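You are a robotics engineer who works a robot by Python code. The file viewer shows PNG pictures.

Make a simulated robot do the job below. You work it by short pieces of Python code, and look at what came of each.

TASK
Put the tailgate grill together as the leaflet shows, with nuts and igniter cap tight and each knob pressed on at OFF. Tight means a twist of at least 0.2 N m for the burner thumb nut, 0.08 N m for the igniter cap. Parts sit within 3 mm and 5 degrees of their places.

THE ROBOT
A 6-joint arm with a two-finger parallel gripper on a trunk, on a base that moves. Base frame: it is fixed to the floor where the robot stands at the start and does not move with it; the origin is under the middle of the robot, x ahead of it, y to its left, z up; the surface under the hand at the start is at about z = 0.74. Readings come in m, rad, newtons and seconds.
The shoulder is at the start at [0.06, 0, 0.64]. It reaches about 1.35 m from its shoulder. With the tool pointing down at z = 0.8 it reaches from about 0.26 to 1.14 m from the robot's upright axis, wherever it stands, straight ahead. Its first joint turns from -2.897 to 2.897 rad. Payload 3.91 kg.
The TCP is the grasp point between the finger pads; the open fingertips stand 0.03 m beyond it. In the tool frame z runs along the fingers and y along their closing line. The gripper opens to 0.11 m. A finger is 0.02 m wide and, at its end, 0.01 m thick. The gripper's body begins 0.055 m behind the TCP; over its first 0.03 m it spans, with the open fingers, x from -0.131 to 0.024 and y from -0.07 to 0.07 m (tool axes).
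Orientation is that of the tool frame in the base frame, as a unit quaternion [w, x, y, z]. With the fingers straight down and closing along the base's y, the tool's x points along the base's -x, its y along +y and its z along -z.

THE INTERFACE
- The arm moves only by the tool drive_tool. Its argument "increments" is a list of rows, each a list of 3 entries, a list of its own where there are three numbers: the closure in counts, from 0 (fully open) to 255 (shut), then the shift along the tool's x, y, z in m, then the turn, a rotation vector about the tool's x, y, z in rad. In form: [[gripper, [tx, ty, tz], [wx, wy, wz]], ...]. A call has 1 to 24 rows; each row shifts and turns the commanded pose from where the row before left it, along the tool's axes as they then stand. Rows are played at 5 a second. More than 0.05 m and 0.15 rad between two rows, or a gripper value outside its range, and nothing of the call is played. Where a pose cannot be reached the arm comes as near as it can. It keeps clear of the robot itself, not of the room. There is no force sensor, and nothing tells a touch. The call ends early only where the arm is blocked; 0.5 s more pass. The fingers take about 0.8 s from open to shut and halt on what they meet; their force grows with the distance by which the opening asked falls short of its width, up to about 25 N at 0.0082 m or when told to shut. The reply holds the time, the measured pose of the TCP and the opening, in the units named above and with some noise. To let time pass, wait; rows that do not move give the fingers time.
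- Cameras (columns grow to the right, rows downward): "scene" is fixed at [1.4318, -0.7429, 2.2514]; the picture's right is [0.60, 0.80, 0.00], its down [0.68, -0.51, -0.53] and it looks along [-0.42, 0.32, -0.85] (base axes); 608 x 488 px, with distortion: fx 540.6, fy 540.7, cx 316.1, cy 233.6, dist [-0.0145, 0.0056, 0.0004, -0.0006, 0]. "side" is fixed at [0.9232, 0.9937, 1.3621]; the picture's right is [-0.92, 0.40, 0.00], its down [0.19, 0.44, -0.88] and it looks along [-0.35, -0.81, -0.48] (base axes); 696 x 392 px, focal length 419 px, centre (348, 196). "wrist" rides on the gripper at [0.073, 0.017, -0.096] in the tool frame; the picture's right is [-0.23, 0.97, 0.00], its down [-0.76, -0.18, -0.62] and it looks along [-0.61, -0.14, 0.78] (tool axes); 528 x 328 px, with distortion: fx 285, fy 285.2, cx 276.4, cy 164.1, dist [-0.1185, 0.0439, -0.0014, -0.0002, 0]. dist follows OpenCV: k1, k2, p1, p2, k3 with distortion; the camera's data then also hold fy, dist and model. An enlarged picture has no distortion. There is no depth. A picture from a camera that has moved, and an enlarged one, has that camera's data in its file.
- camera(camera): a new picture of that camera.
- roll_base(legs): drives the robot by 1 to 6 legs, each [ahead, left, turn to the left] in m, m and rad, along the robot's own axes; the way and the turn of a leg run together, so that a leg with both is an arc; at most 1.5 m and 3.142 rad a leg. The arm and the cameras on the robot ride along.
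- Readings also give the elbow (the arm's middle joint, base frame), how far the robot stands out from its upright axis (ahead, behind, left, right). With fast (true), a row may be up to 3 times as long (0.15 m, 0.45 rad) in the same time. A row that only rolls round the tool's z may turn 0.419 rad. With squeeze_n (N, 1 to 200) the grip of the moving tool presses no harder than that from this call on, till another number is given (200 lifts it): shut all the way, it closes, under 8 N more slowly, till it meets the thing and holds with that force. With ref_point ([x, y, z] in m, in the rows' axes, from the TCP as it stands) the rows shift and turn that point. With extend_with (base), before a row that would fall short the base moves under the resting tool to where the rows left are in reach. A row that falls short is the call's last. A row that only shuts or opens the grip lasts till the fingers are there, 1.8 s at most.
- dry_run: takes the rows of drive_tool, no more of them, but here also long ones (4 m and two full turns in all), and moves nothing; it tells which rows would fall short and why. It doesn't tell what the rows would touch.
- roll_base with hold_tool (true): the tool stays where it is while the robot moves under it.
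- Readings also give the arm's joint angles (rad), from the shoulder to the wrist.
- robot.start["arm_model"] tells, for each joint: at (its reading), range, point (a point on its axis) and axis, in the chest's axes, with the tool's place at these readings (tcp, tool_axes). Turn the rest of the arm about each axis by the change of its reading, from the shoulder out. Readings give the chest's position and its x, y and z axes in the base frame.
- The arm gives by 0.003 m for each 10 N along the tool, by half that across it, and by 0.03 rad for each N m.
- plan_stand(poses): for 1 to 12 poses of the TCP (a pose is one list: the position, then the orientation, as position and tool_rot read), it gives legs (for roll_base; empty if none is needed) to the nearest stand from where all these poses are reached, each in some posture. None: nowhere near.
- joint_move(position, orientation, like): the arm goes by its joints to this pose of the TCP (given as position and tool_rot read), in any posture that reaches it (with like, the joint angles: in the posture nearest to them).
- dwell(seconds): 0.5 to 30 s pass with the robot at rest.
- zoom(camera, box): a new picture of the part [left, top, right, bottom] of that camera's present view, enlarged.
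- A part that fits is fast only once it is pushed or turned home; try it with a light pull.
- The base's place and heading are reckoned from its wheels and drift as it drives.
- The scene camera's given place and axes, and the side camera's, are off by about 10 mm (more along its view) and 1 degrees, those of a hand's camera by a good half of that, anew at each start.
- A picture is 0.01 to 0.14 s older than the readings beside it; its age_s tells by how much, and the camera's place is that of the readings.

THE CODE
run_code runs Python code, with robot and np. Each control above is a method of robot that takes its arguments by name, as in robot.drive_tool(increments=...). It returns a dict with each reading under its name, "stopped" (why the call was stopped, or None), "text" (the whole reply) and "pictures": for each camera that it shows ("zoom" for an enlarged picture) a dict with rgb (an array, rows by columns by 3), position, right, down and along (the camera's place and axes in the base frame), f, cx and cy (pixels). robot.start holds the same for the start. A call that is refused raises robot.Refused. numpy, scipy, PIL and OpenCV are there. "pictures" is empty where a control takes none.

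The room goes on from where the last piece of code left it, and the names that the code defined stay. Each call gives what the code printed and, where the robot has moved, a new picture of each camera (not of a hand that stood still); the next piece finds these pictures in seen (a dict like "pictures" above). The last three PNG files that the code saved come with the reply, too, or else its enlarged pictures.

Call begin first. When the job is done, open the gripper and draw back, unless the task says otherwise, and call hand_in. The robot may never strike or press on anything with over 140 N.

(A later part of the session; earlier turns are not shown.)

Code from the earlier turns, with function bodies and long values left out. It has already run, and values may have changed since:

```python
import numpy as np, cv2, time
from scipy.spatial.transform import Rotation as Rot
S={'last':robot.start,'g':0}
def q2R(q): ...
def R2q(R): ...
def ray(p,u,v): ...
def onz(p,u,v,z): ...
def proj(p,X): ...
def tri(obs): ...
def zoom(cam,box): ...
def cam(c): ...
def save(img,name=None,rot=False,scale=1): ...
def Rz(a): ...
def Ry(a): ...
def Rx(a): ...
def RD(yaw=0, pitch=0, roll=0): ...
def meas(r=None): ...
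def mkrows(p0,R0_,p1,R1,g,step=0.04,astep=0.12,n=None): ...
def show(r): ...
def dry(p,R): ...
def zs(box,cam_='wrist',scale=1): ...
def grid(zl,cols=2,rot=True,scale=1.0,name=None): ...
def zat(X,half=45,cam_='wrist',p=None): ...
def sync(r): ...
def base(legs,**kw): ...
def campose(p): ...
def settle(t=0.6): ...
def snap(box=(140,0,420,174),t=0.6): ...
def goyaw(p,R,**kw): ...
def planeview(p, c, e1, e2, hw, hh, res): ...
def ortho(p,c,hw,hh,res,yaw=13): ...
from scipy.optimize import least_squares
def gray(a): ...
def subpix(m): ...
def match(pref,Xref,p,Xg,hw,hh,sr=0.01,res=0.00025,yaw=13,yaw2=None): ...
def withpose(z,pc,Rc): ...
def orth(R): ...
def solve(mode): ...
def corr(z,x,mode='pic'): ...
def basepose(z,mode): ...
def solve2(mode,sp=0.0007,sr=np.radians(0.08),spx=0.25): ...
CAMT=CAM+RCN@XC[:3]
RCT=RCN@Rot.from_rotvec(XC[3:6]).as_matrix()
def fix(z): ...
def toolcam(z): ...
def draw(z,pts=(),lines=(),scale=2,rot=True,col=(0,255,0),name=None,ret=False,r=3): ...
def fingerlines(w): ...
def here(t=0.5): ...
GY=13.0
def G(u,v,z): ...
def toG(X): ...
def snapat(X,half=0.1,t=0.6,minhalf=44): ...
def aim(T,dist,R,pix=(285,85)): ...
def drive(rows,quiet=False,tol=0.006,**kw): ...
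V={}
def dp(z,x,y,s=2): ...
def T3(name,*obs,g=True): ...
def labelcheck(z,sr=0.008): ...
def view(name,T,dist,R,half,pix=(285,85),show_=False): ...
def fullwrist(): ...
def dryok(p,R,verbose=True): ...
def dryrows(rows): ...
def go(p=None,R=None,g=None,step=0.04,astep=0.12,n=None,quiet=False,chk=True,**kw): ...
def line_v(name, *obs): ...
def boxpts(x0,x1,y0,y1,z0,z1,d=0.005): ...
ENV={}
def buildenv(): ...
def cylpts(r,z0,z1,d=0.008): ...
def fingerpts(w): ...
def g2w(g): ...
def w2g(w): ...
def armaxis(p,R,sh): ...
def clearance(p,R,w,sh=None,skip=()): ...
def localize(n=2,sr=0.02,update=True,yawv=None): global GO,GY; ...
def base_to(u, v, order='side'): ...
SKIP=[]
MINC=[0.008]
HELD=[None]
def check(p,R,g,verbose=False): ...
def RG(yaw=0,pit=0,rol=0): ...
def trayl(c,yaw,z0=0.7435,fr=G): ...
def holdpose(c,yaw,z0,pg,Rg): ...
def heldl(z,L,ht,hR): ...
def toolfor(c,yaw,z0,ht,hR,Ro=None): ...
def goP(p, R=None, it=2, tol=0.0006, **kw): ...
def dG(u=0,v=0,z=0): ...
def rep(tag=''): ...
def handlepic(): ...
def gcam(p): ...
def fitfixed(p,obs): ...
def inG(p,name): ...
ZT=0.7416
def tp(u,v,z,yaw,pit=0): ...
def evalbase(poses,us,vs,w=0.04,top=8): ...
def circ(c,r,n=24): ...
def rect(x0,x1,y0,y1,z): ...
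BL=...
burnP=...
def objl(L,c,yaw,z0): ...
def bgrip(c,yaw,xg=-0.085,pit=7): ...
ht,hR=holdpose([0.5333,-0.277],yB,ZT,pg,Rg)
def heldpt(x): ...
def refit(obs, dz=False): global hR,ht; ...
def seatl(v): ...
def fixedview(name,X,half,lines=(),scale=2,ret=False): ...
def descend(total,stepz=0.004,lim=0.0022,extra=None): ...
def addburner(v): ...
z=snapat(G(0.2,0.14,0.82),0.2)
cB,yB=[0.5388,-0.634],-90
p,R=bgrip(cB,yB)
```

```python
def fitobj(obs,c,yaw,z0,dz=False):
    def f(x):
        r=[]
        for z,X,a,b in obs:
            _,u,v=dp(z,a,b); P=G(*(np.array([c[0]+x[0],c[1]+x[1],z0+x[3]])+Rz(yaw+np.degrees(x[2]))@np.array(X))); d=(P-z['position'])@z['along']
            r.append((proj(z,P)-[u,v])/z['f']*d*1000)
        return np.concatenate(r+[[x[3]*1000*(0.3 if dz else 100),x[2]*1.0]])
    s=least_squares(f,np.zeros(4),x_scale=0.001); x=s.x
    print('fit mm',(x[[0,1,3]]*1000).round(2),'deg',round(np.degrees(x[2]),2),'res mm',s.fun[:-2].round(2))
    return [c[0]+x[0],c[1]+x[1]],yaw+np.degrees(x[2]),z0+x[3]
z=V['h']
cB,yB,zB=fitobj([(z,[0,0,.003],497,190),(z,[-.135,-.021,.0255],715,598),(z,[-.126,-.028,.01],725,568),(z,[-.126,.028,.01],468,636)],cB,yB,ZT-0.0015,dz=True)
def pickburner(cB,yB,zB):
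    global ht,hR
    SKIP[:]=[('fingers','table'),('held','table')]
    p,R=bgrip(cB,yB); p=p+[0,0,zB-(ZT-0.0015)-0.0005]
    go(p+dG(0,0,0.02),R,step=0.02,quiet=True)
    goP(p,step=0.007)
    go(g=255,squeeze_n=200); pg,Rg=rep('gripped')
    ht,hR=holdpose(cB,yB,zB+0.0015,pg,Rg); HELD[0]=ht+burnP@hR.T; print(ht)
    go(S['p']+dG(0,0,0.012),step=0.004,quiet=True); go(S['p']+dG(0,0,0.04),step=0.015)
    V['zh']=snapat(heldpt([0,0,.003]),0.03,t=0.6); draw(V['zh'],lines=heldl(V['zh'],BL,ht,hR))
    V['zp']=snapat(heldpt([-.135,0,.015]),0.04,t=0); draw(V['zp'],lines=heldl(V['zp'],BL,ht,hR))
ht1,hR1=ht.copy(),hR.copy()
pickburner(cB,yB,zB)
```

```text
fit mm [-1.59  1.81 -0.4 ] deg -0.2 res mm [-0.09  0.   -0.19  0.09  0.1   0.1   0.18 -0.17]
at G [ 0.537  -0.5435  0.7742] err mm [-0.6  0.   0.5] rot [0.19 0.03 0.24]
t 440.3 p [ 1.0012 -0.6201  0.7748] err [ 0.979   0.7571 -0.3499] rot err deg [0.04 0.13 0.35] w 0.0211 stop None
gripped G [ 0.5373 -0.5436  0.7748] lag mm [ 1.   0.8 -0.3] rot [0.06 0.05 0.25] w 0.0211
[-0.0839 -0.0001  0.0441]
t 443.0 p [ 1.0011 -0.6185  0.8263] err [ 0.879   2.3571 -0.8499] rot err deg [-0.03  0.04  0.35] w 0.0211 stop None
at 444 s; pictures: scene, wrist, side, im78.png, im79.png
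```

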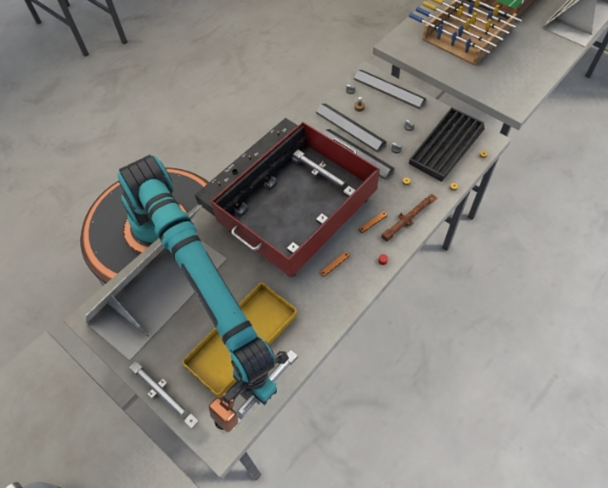

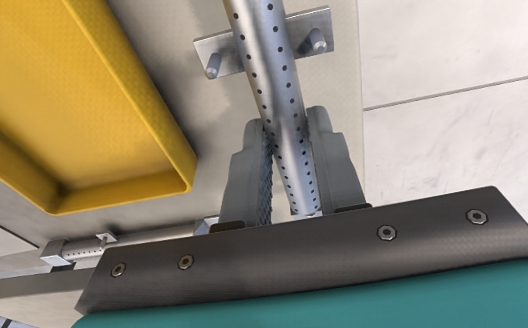

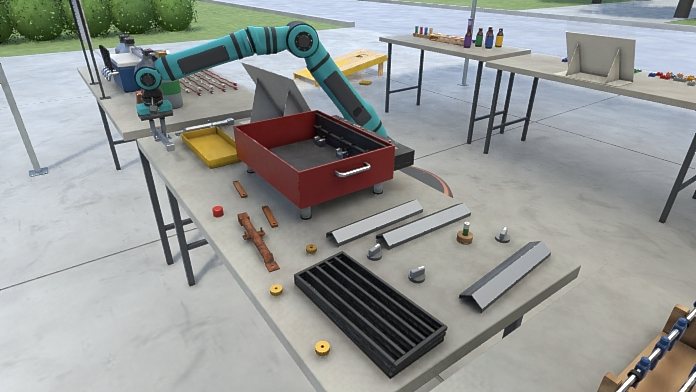

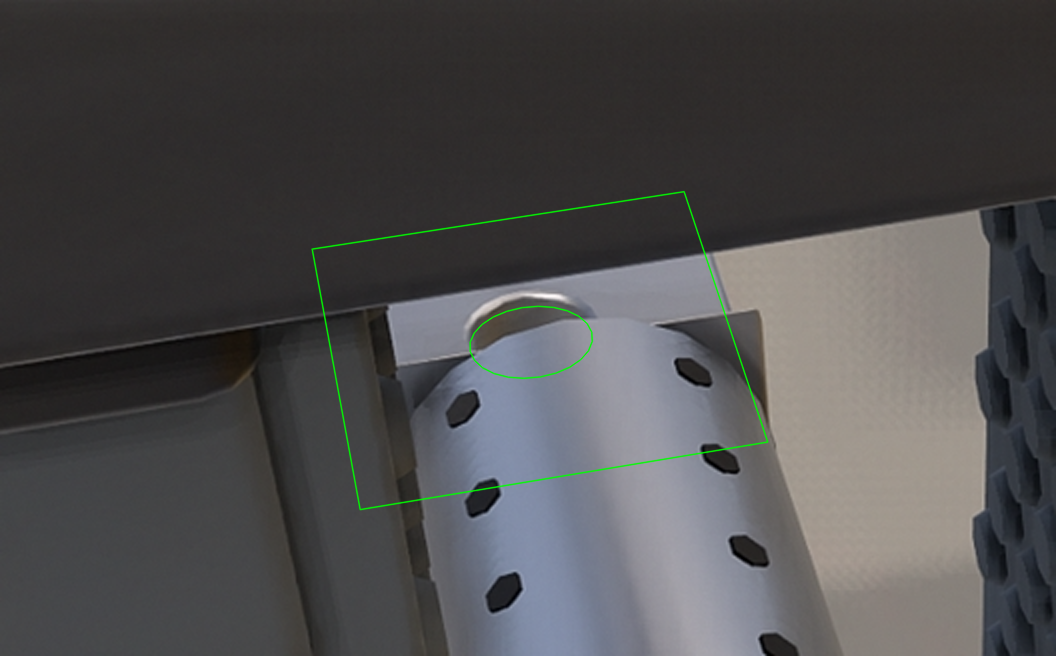

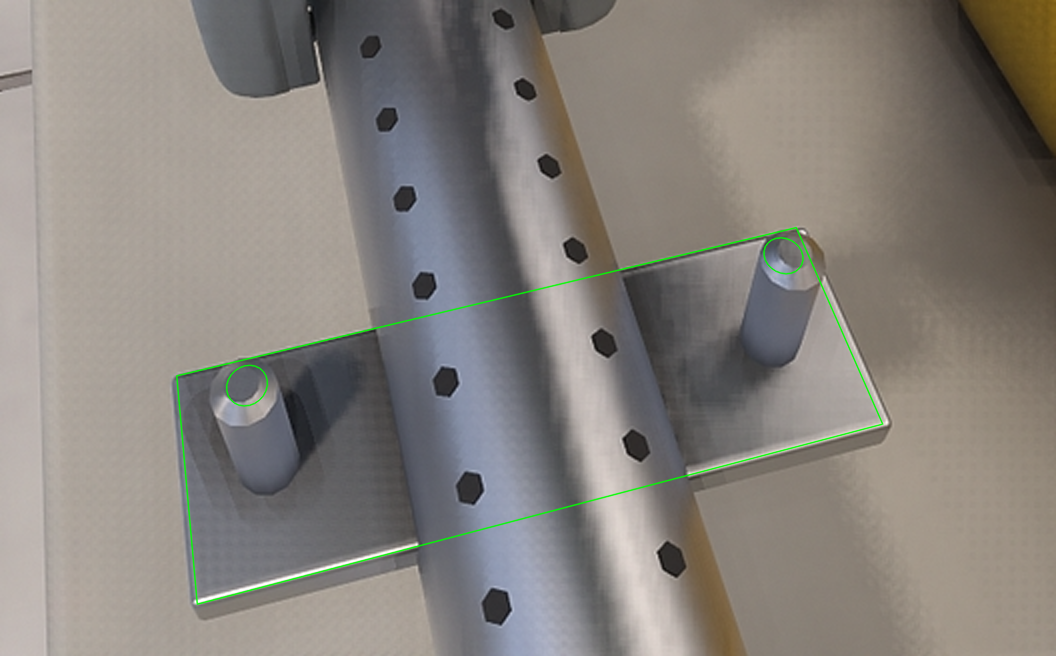

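```python
refit([(V['zh'],[0,0,.003],531,329),(V['zp'],[-.135,.021,.0255],244,386),(V['zp'],[-.135,-.021,.0255],793,254),(V['zp'],[-.144,.028,.01],194,603),(V['zp'],[-.144,-.028,.01],889,423)])
HELD[0]=ht+burnP@hR.T
def hoverburner(v):
    SKIP[:]=[]; MINC[0]=0.006
    go([S['p'][0],S['p'][1],1.06],step=0.03,quiet=True)
    p,R=toolfor([0.36,v-0.04],0,1.03,ht,hR); go(p,R,step=0.03,astep=0.1,quiet=True)
    p,R=toolfor([0.313,v],0,0.8105+0.12,ht,hR); go(p,R,step=0.03,quiet=True)
    SKIP[:]=[('held','studs')]; MINC[0]=0.003
    p,R=toolfor([0.3128,v],0,0.8105+0.06,ht,hR); go(p,R,step=0.02,quiet=True)
    p,R=toolfor([0.3123,v-0.0003],0,0.8105+0.0225,ht,hR); goP(p,R,step=0.012)
    z=fullwrist()
    _=fixedview('scene',[0.2,v,0.83],55,lines=heldl(z,BL[:3],ht,hR)+seatl(v))
hoverburner(0)
z=snapat(G(0.312,-0.14,0.818),0.035,t=0); draw(z,lines=seatl(-0.14))
```

```text
refit mm [-0.18 -0.18  0.  ] deg -0.0 res mm [-0.07 -0.05 -0.32  0.16  0.47  0.03 -0.41 -0.2   0.31 -0.18]
  clr (0.0163, 'held', 'ledges', 0.83)
  clr (0.0054, 'held', 'ledges', 1.0)
at G [ 0.2249 -0.0006  0.8659] err mm [ 1.  -0.2 -0.7] rot [ 0.17  0.03 -0.11]
at 457 s; pictures: scene, wrist, side, im80.png, im81.png
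```

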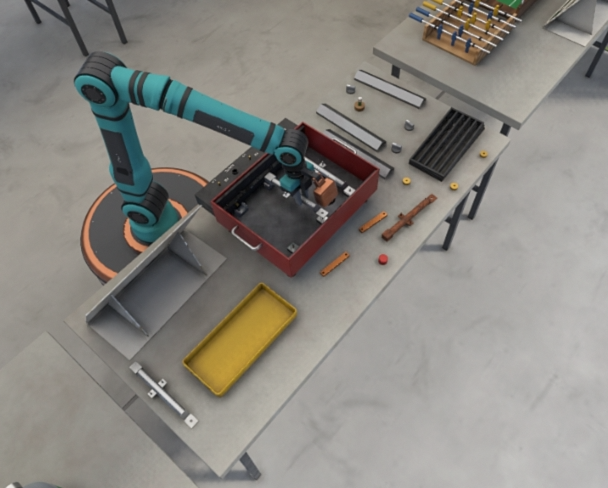

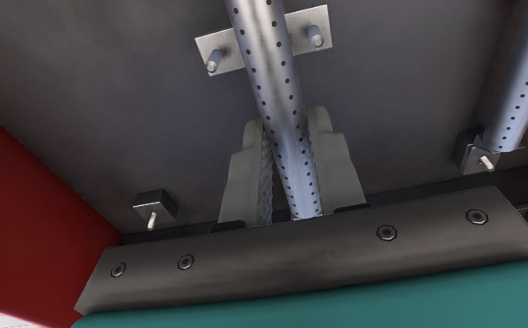

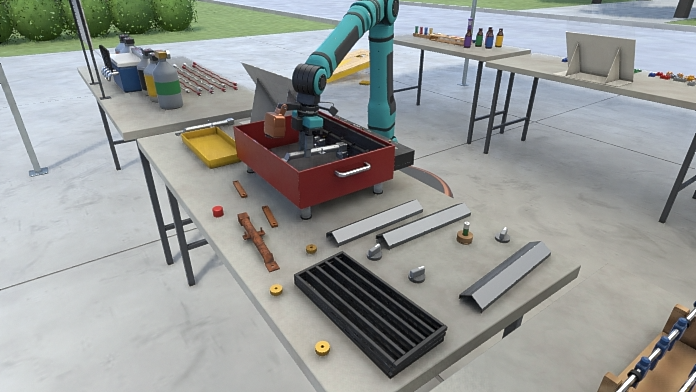

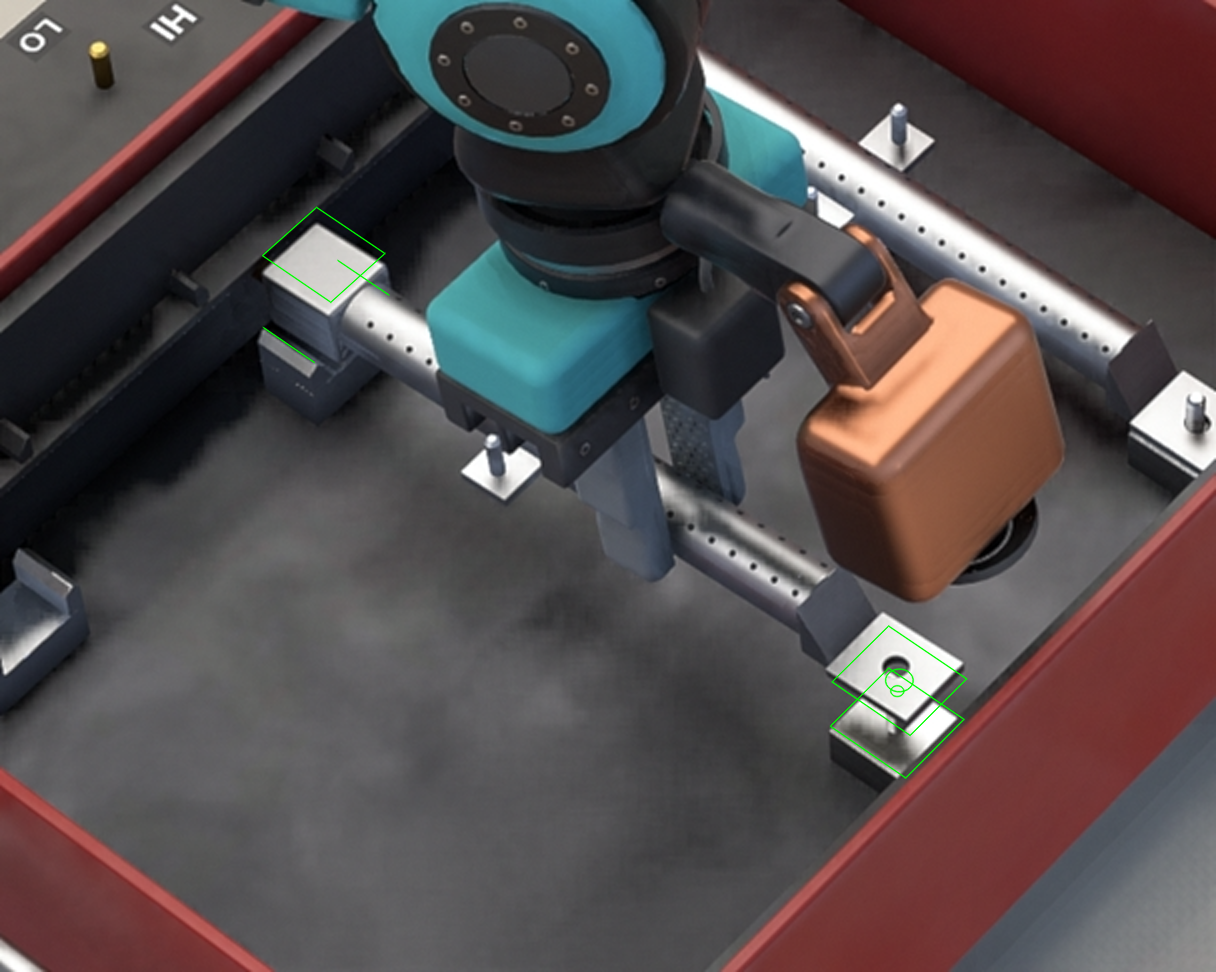

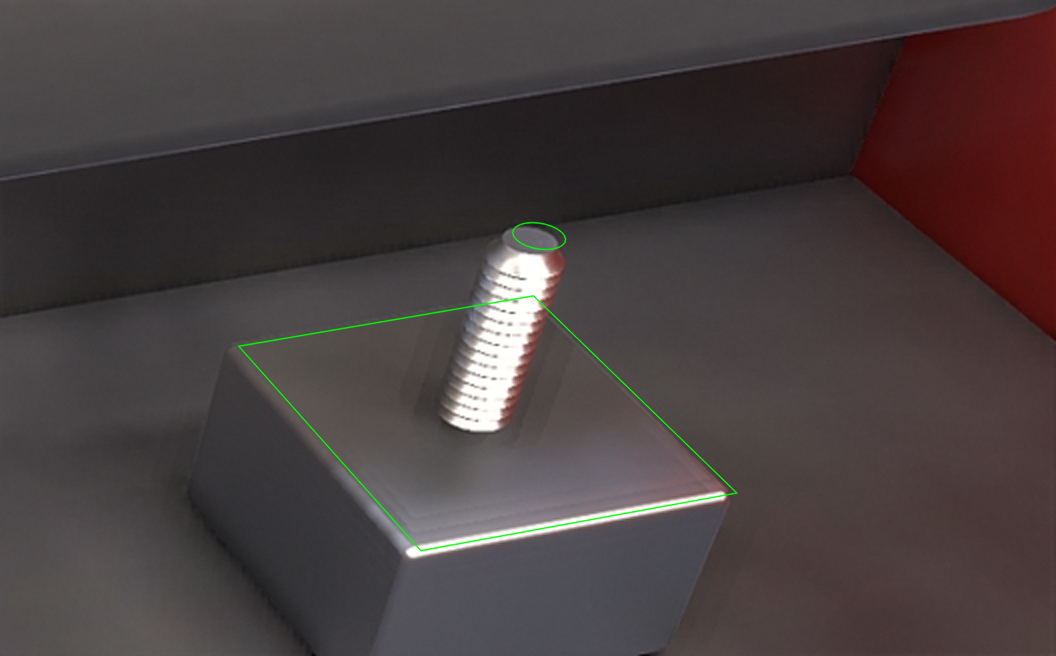

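```python
V['zh']=snapat(heldpt([0,0,.003]),0.03,t=0.6); draw(V['zh'],lines=heldl(V['zh'],BL,ht,hR))
V['zp']=snapat(heldpt([-.135,0,.015]),0.04,t=0); draw(V['zp'],lines=heldl(V['zp'],BL,ht,hR))
z=fullwrist()
_=fixedview('side',[0.2,0,0.83],55,lines=heldl(z,BL[:3],ht,hR)+seatl(0))
```

```text
at 458 s; pictures: scene, wrist, side, im82.png, im83.png, im84.png
```

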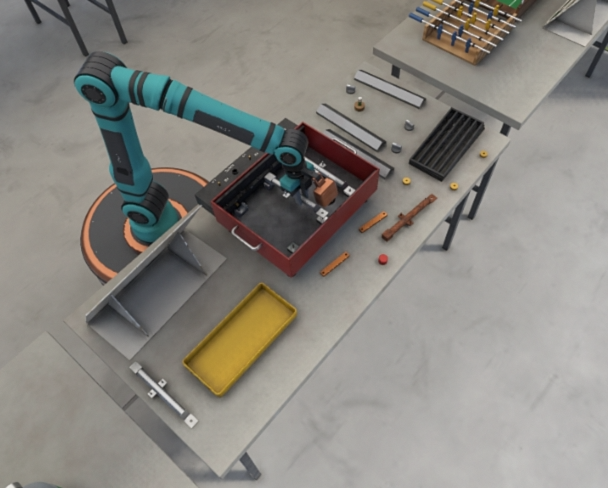

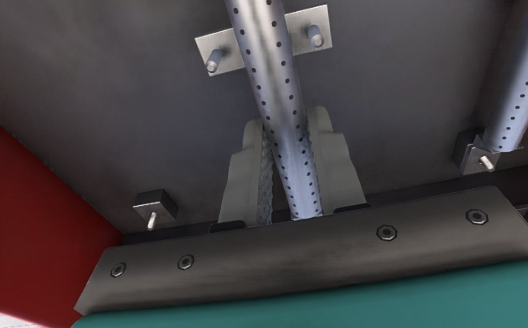

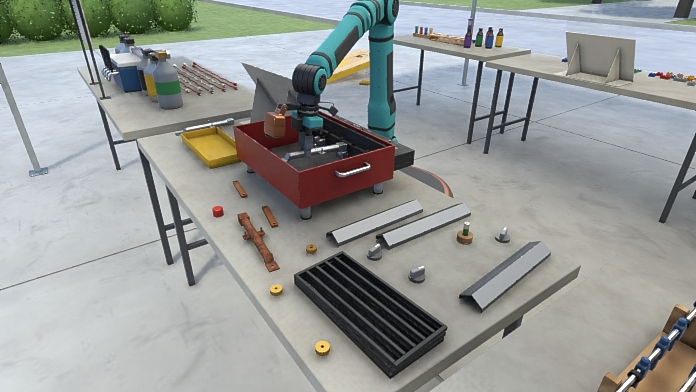

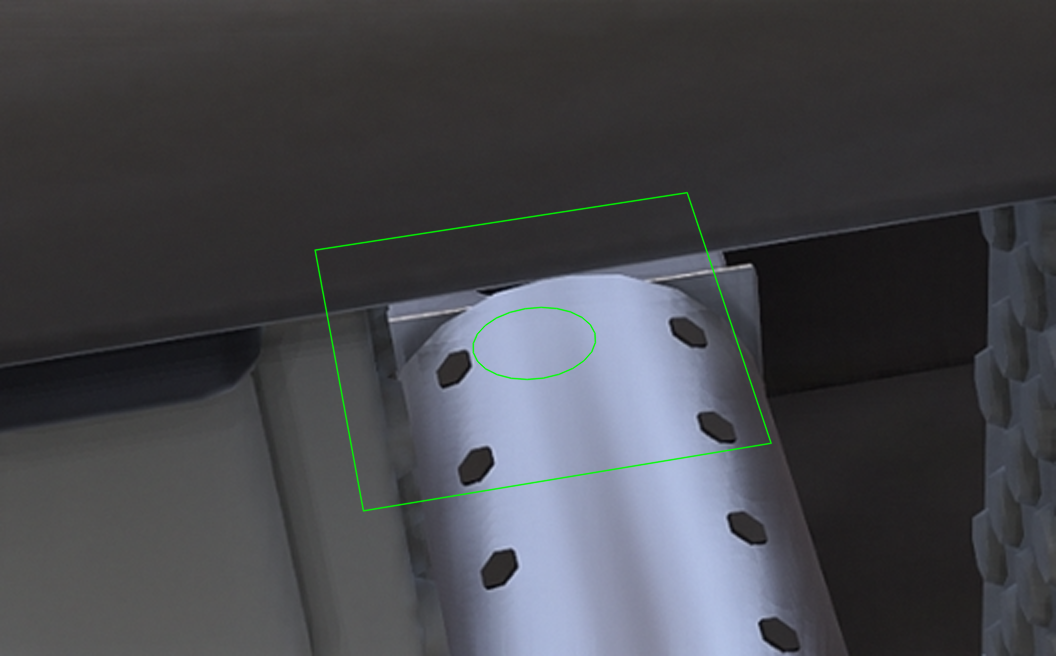

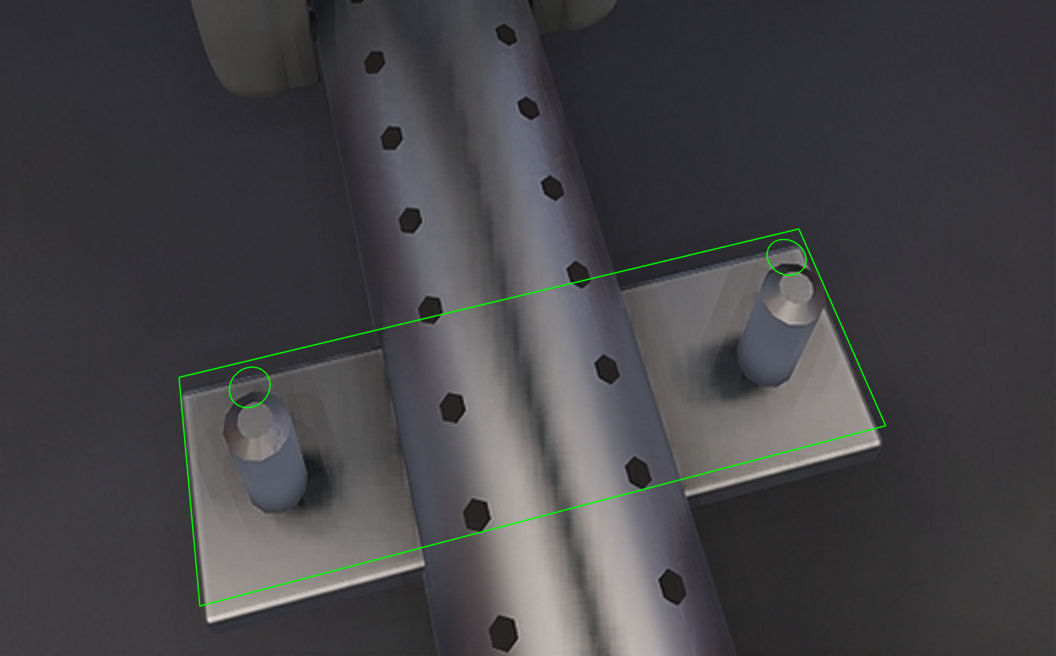

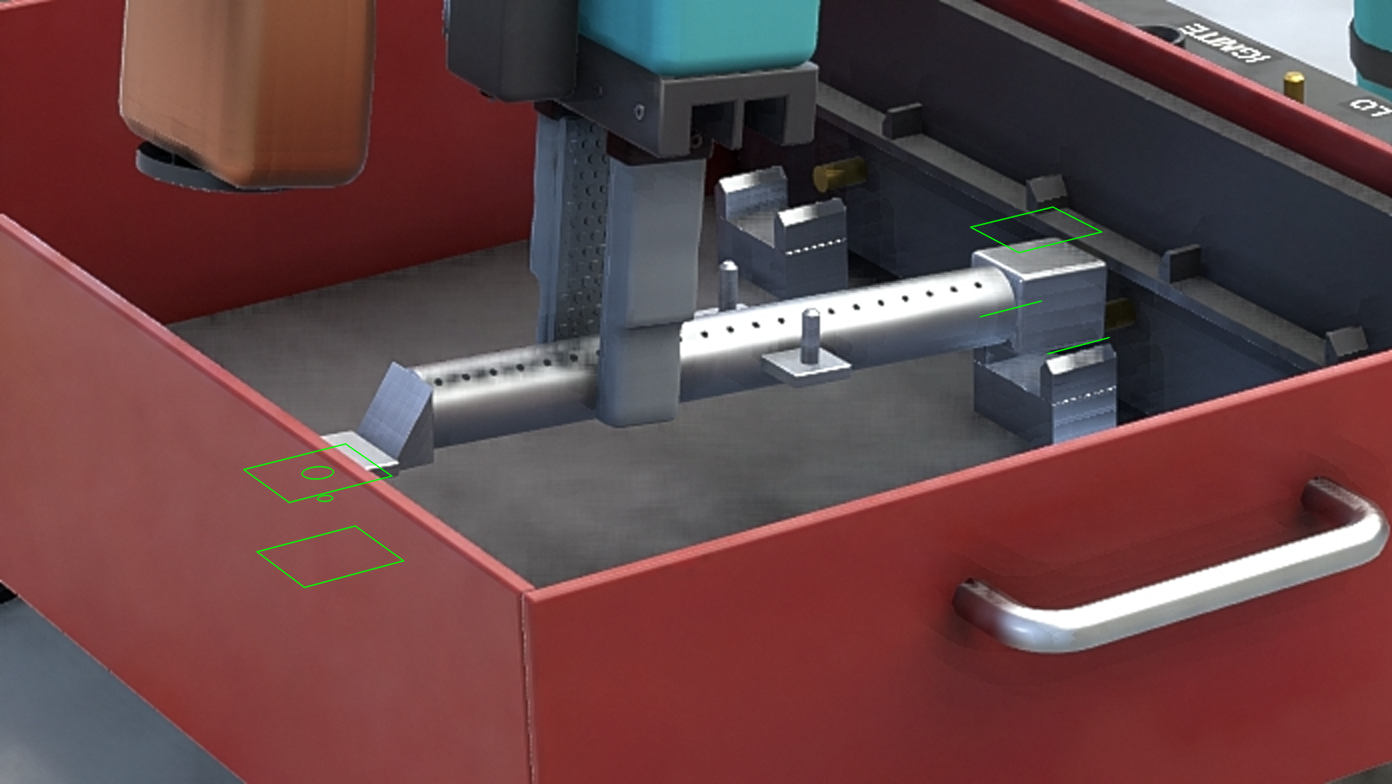

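```python
def heldpick(z,a,b,zz):
    _,u,v=dp(z,a,b); o,d=ray(toolcam(z),u,v); o=hR.T@(o-ht); d=hR.T@d; return o+d*(zz-o[2])/d[2]
PL1=heldpick(V['zh'],462,408,0.0185); PR1=heldpick(V['zh'],693,372,0.0185); print(PL1,PR1)
MP={'pinL':heldpick(V['zp'],244,386,0.0255),'pinR':heldpick(V['zp'],793,254,0.0255),'earL':heldpick(V['zp'],194,603,0.01),'earR':heldpick(V['zp'],889,423,0.01),'PL1':PL1,'PR1':PR1}
print(MP)
def refit6(obs,piv=[-0.085,0,0.01],wz=1.0):
    global ht,hR
    piv=np.array(piv)
    def mk(x):
        dR=Rot.from_rotvec(x[3:]).as_matrix(); return ht+hR@(piv+x[:3]-dR@piv),hR@dR
    def f(x):
        t,R=mk(x); r=[]
        for z,X,a,b in obs:
            _,u,v=dp(z,a,b); P=t+R@np.array(X); d=(P-CAMT)@RCT[:,2]
            r.append((proj(toolcam(z),P)-[u,v])/z['f']*d*1000)
        return np.concatenate(r+[[x[2]*1000*0.1*wz,x[3]*10]])
    s=least_squares(f,np.zeros(6),x_scale=0.001); x=s.x
    print('refit mm',(x[:3]*1000).round(2),'deg',np.degrees(x[3:]).round(2),'res mm',s.fun[:-2].round(2))
    ht,hR=mk(x)
refit6([(V['zh'],PL1,453,369),(V['zh'],PR1,688,332),(V['zp'],MP['pinL'],255,420),(V['zp'],MP['pinR'],796,289),(V['zp'],MP['earL'],207,622),(V['zp'],MP['earR'],881,442)])
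HELD[0]=ht+burnP@hR.T
p,R=toolfor([0.3123,-0.0002],0,0.8105+0.0225,ht,hR); goP(p,R,step=0.003,astep=0.02)
z=fullwrist()
_=fixedview('scene',[0.2,0,0.83],55,lines=heldl(z,BL[:3],ht,hR)+seatl(0))
_=fixedview('side',[0.2,0,0.83],55,lines=heldl(z,BL[:3],ht,hR)+seatl(0))
```

```text
[-0.0288  0.0064  0.0185] [-0.0289 -0.0066  0.0185]
{'pinL': array([-0.1351,  0.0213,  0.0255]), 'pinR': array([-0.1351, -0.0214,  0.0255]), 'earL': array([-0.1437,  0.0284,  0.01  ]), 'earR': array([-0.1439, -0.0284,  0.01  ]), 'PL1': array([-0.0288,  0.0064,  0.0185]), 'PR1': array([-0.0289, -0.0066,  0.0185])}
refit mm [-0.22 -0.01 -0.36] deg [ 0.2  -3.77  0.23] res mm [-0.    0.03  0.01 -0.03 -0.09 -0.09  0.1   0.07  0.08  0.06 -0.08 -0.04]
  clr (0.0054, 'held', 'ledges', 1.0)
at G [0.2256 0.0003 0.8675] err mm [-0.1  0.5  0.3] rot [ 0.19 -0.22  0.15]
at 462 s; pictures: scene, wrist, side, im85.png, im86.png
```

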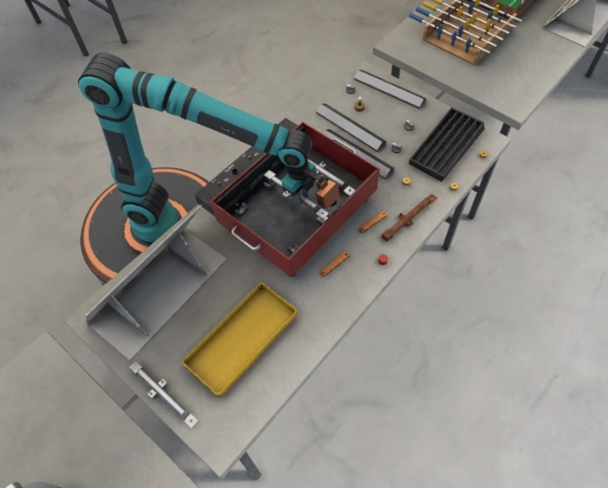

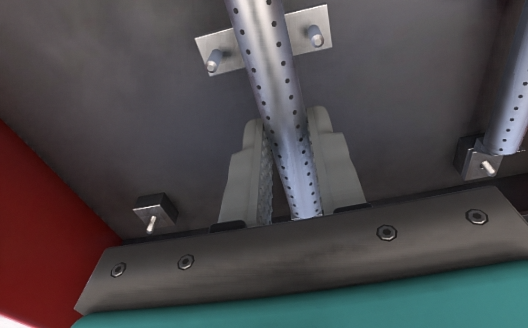

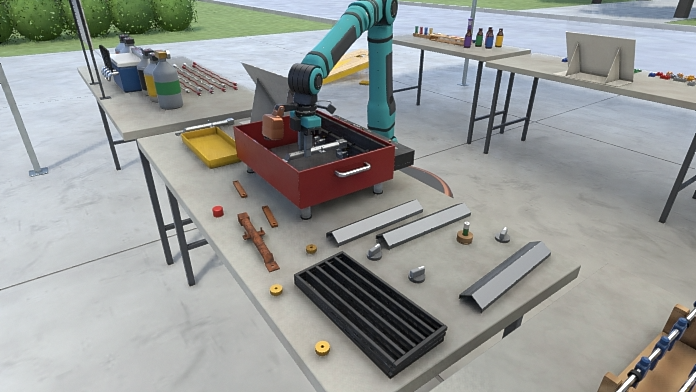

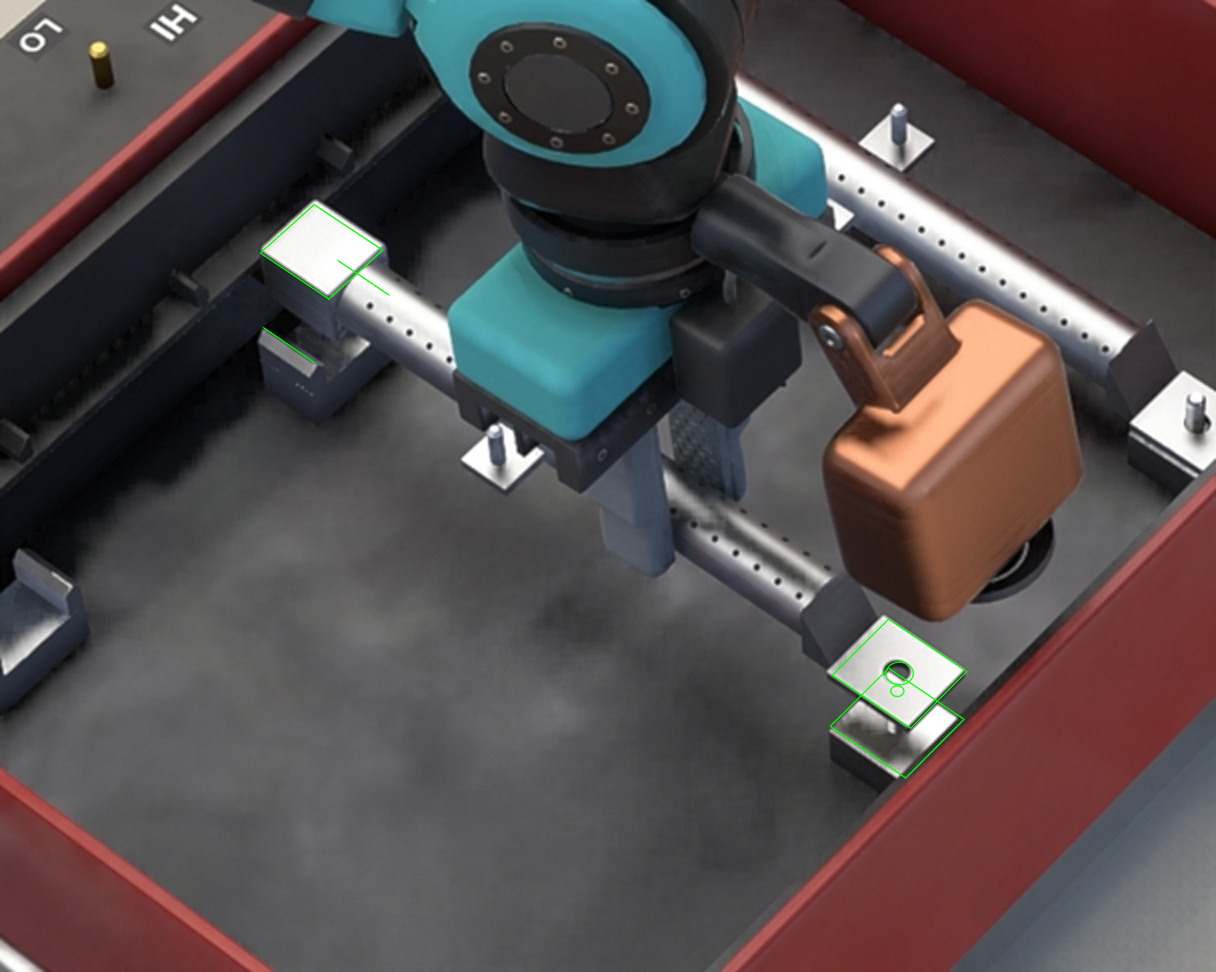

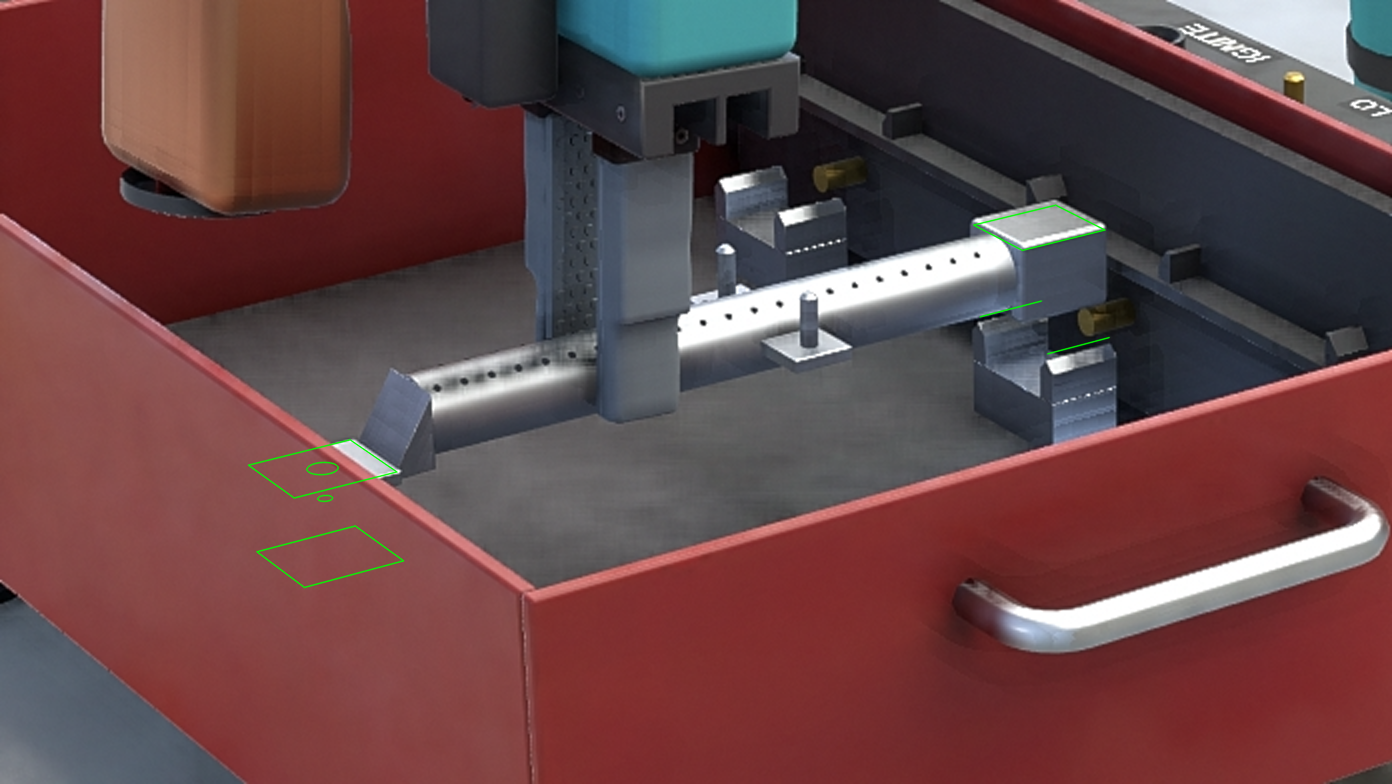

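```python
descend(0.0245,0.0035)
_=fixedview('scene',[0.2,0,0.83],55)
_=fixedview('side',[0.2,0,0.83],55)
```

```text
obj [ 0.3116 -0.0006  0.8295] lag [-1.1  0.6 -0.4] rot [ 0.11 -0.22  0.1 ]
  obj [0.3118 0.0001 0.8264] lag [-0.9  1.3  0.1] rot [ 0.17 -0.23  0.15]
  obj [0.3121 0.0005 0.8226] lag [-0.6  1.6 -0.3] rot [ 0.15 -0.25  0.16]
  obj [0.3128 0.0006 0.8208] lag [0.1 1.7 1.3] rot [ 0.12 -0.27  0.14]
  obj [0.3139 0.0003 0.8161] lag [1.2 1.4 0.3] rot [ 0.16 -0.21  0.12]
  obj [0.3123 0.0001 0.8136] lag [-0.4  1.2  1.3] rot [ 0.14 -0.2   0.12]
  obj [ 0.3129 -0.0001  0.8098] lag [0.5 1.2 1.6] rot [-0.06  0.18  0.09]
at 471 s; pictures: scene, wrist, side, im87.png, im88.png
```

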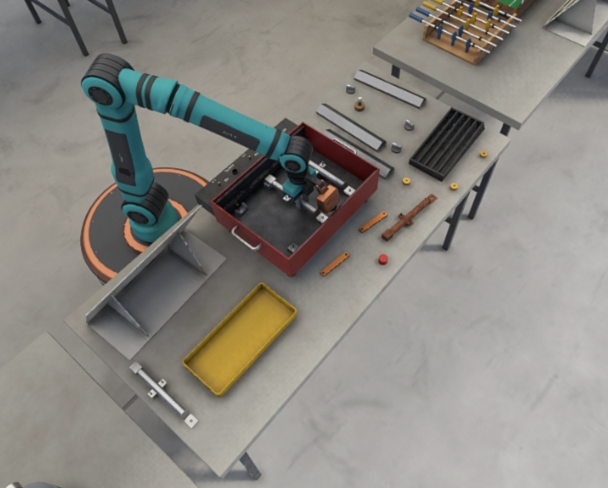

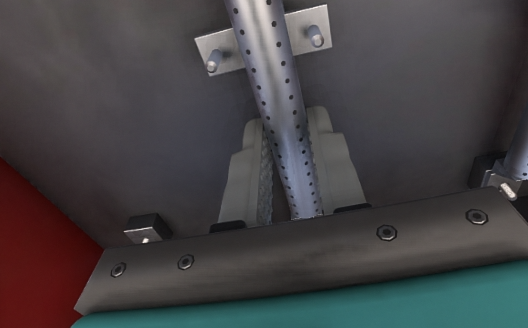

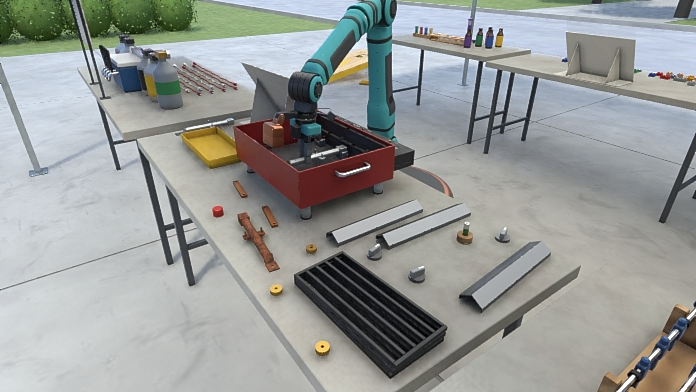

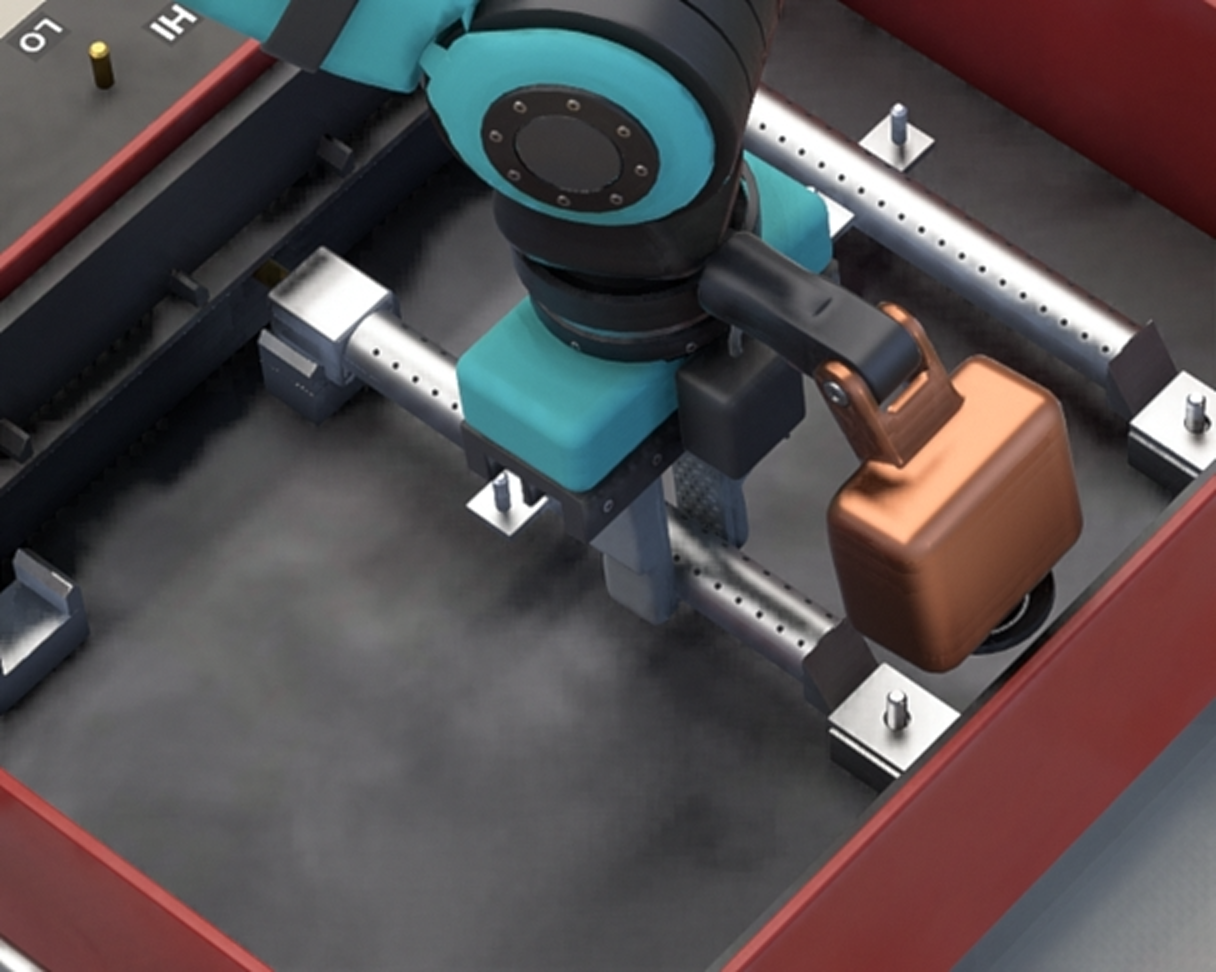

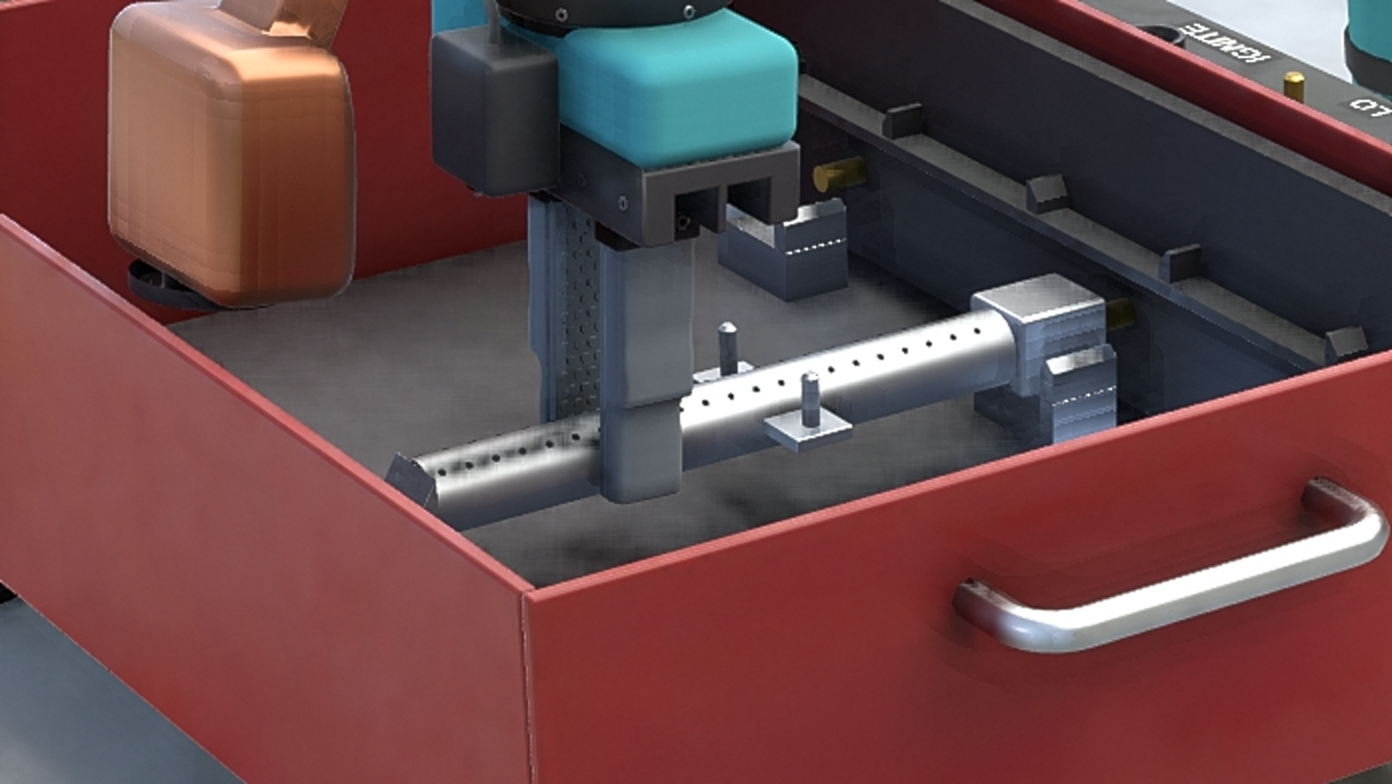

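```python
def release(w,up=0.04,back=(0,0)):
    go(g=w2g(w),chk=False,quiet=True); settle(0.5); HELD[0]=None
    go(S['p']+dG(0,0,up),step=0.012,quiet=True,chk=False)
go(S['p']+dG(0,0,0.001),quiet=True,chk=False)
release(0.042); go(S['p']+dG(-0.02,0,0.11),quiet=True); addburner(0.0)
MINC[0]=0.006; SKIP[:]=[]
def bgrip(c,yaw,xg=-0.11,pit=0):
    t=np.array([c[0],c[1],ZT+0.002])+Rz(yaw)@np.array([xg,0,0]); return tp(*t,yaw,pit)
cB,yB=[0.432,-0.7027],0.2
p,R=bgrip(cB,yB); print(clearance(p,R,0.045)[:4])
go(G(0.35,-0.3,1.06),RG(0,0)); go([p[0],p[1],1.04],R,g=w2g(0.045))
go(p+dG(0,0,0.075))
V['h']=snapat(G(0.355,-0.703,0.75),0.15); draw(V['h'],lines=objl(BL,cB,yB,ZT-0.0015))
```

```text
[(0.0021, 'fingers', 'table'), (0.0116, 'fingers', 'yellow'), (0.0264, 'fore', 'leaflet'), (0.0537, 'orange', 'yellow')]
t 478.0 p [ 0.7622 -0.4263  1.0592] err [ 1.5892  2.1653 -0.8   ] rot err deg [ 0.27 -0.31  0.44] w 0.0423 stop None
t 480.8 p [ 0.8307 -0.8232  1.0402] err [0.2811 3.2446 0.2   ] rot err deg [ 0.37 -0.19  0.24] w 0.0453 stop None
t 483.0 p [ 0.8317 -0.8233  0.8477] err [ 1.2811  3.1446 -0.9   ] rot err deg [ 0.38 -0.3   0.13] w 0.0453 stop None
at 484 s; pictures: scene, wrist, side, im89.png
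```

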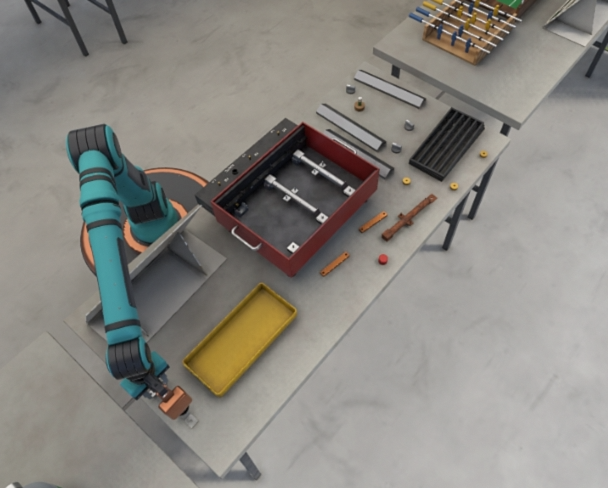

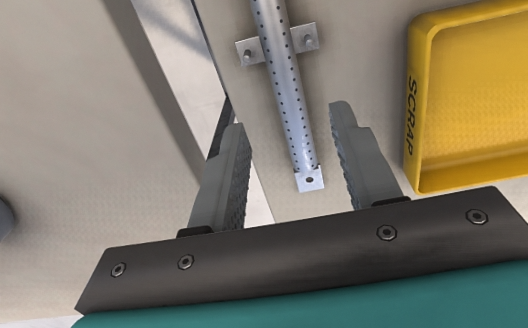

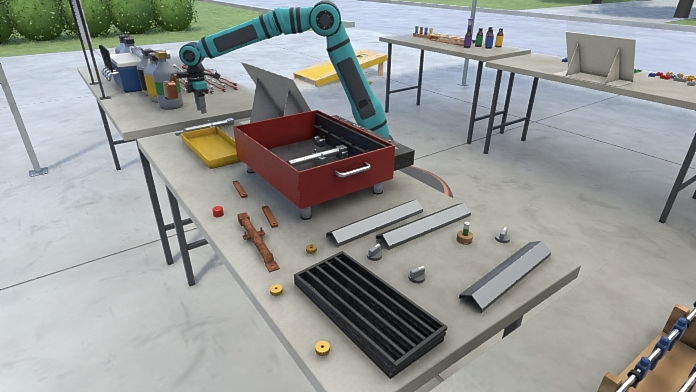

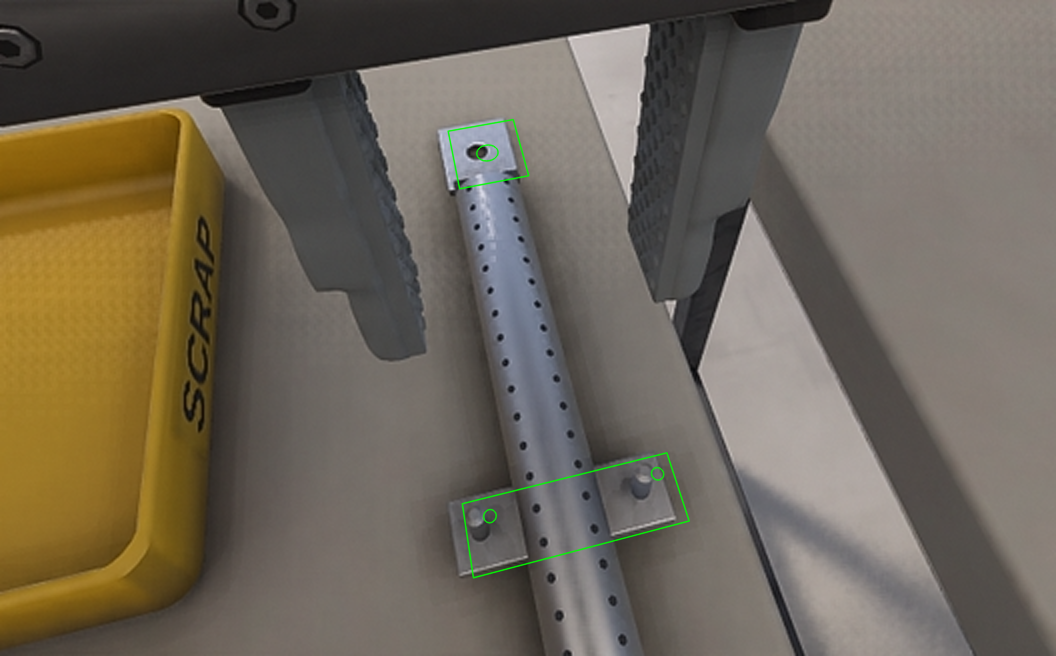

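```python
z=V['h']
cB,yB,zB=fitobj([(z,[0,0,.003],477,150),(z,MP['pinL'],477,515),(z,MP['pinR'],645,472),(z,MP['earL'],460,575),(z,MP['earR'],676,518)],cB,yB,ZT-0.0015,dz=True)
print(cB,yB,zB)
zB=min(max(zB,ZT-0.0025),ZT-0.0005)
pickburner(cB,yB,zB)
```

```text
fit mm [ 1.18  3.49 -0.41] deg 0.23 res mm [-0.04 -0.28  0.43  0.11 -0.27  0.22  0.23 -0.07 -0.36  0.04]
[np.float64(0.4331754707099231), np.float64(-0.6992093655501425)] 0.43048971338705855 0.7396887264153553
  clr (0.0123, 'fingers', 'yellow', 1.0)
  clr (0.0083, 'fingers', 'yellow', 1.0)
at G [ 0.3237 -0.6999  0.7725] err mm [ 0.5  0.1 -0.2] rot [ 0.37 -0.15  0.32]
  clr (0.0104, 'fingers', 'yellow', 1.0)
t 489.3 p [ 0.8307 -0.8216  0.774 ] err [2.0487 4.1899 0.4032] rot err deg [ 0.47 -0.06  0.35] w 0.0215 stop None
gripped G [ 0.3237 -0.6996  0.7735] lag mm [ 3.2  2.5 -0.1] rot [ 0.39 -0.14  0.3 ] w 0.0215
[-0.1094 -0.0013  0.0325]
  clr (0.0196, 'held', 'yellow', 1.0)
  clr (0.0197, 'held', 'yellow', 0.25)
t 492.0 p [ 0.8301 -0.8227  0.8248] err [ 1.4487  3.0899 -0.7968] rot err deg [ 0.47 -0.06  0.47] w 0.0215 stop None
at 493 s; pictures: scene, wrist, side, im90.png, im91.png
```

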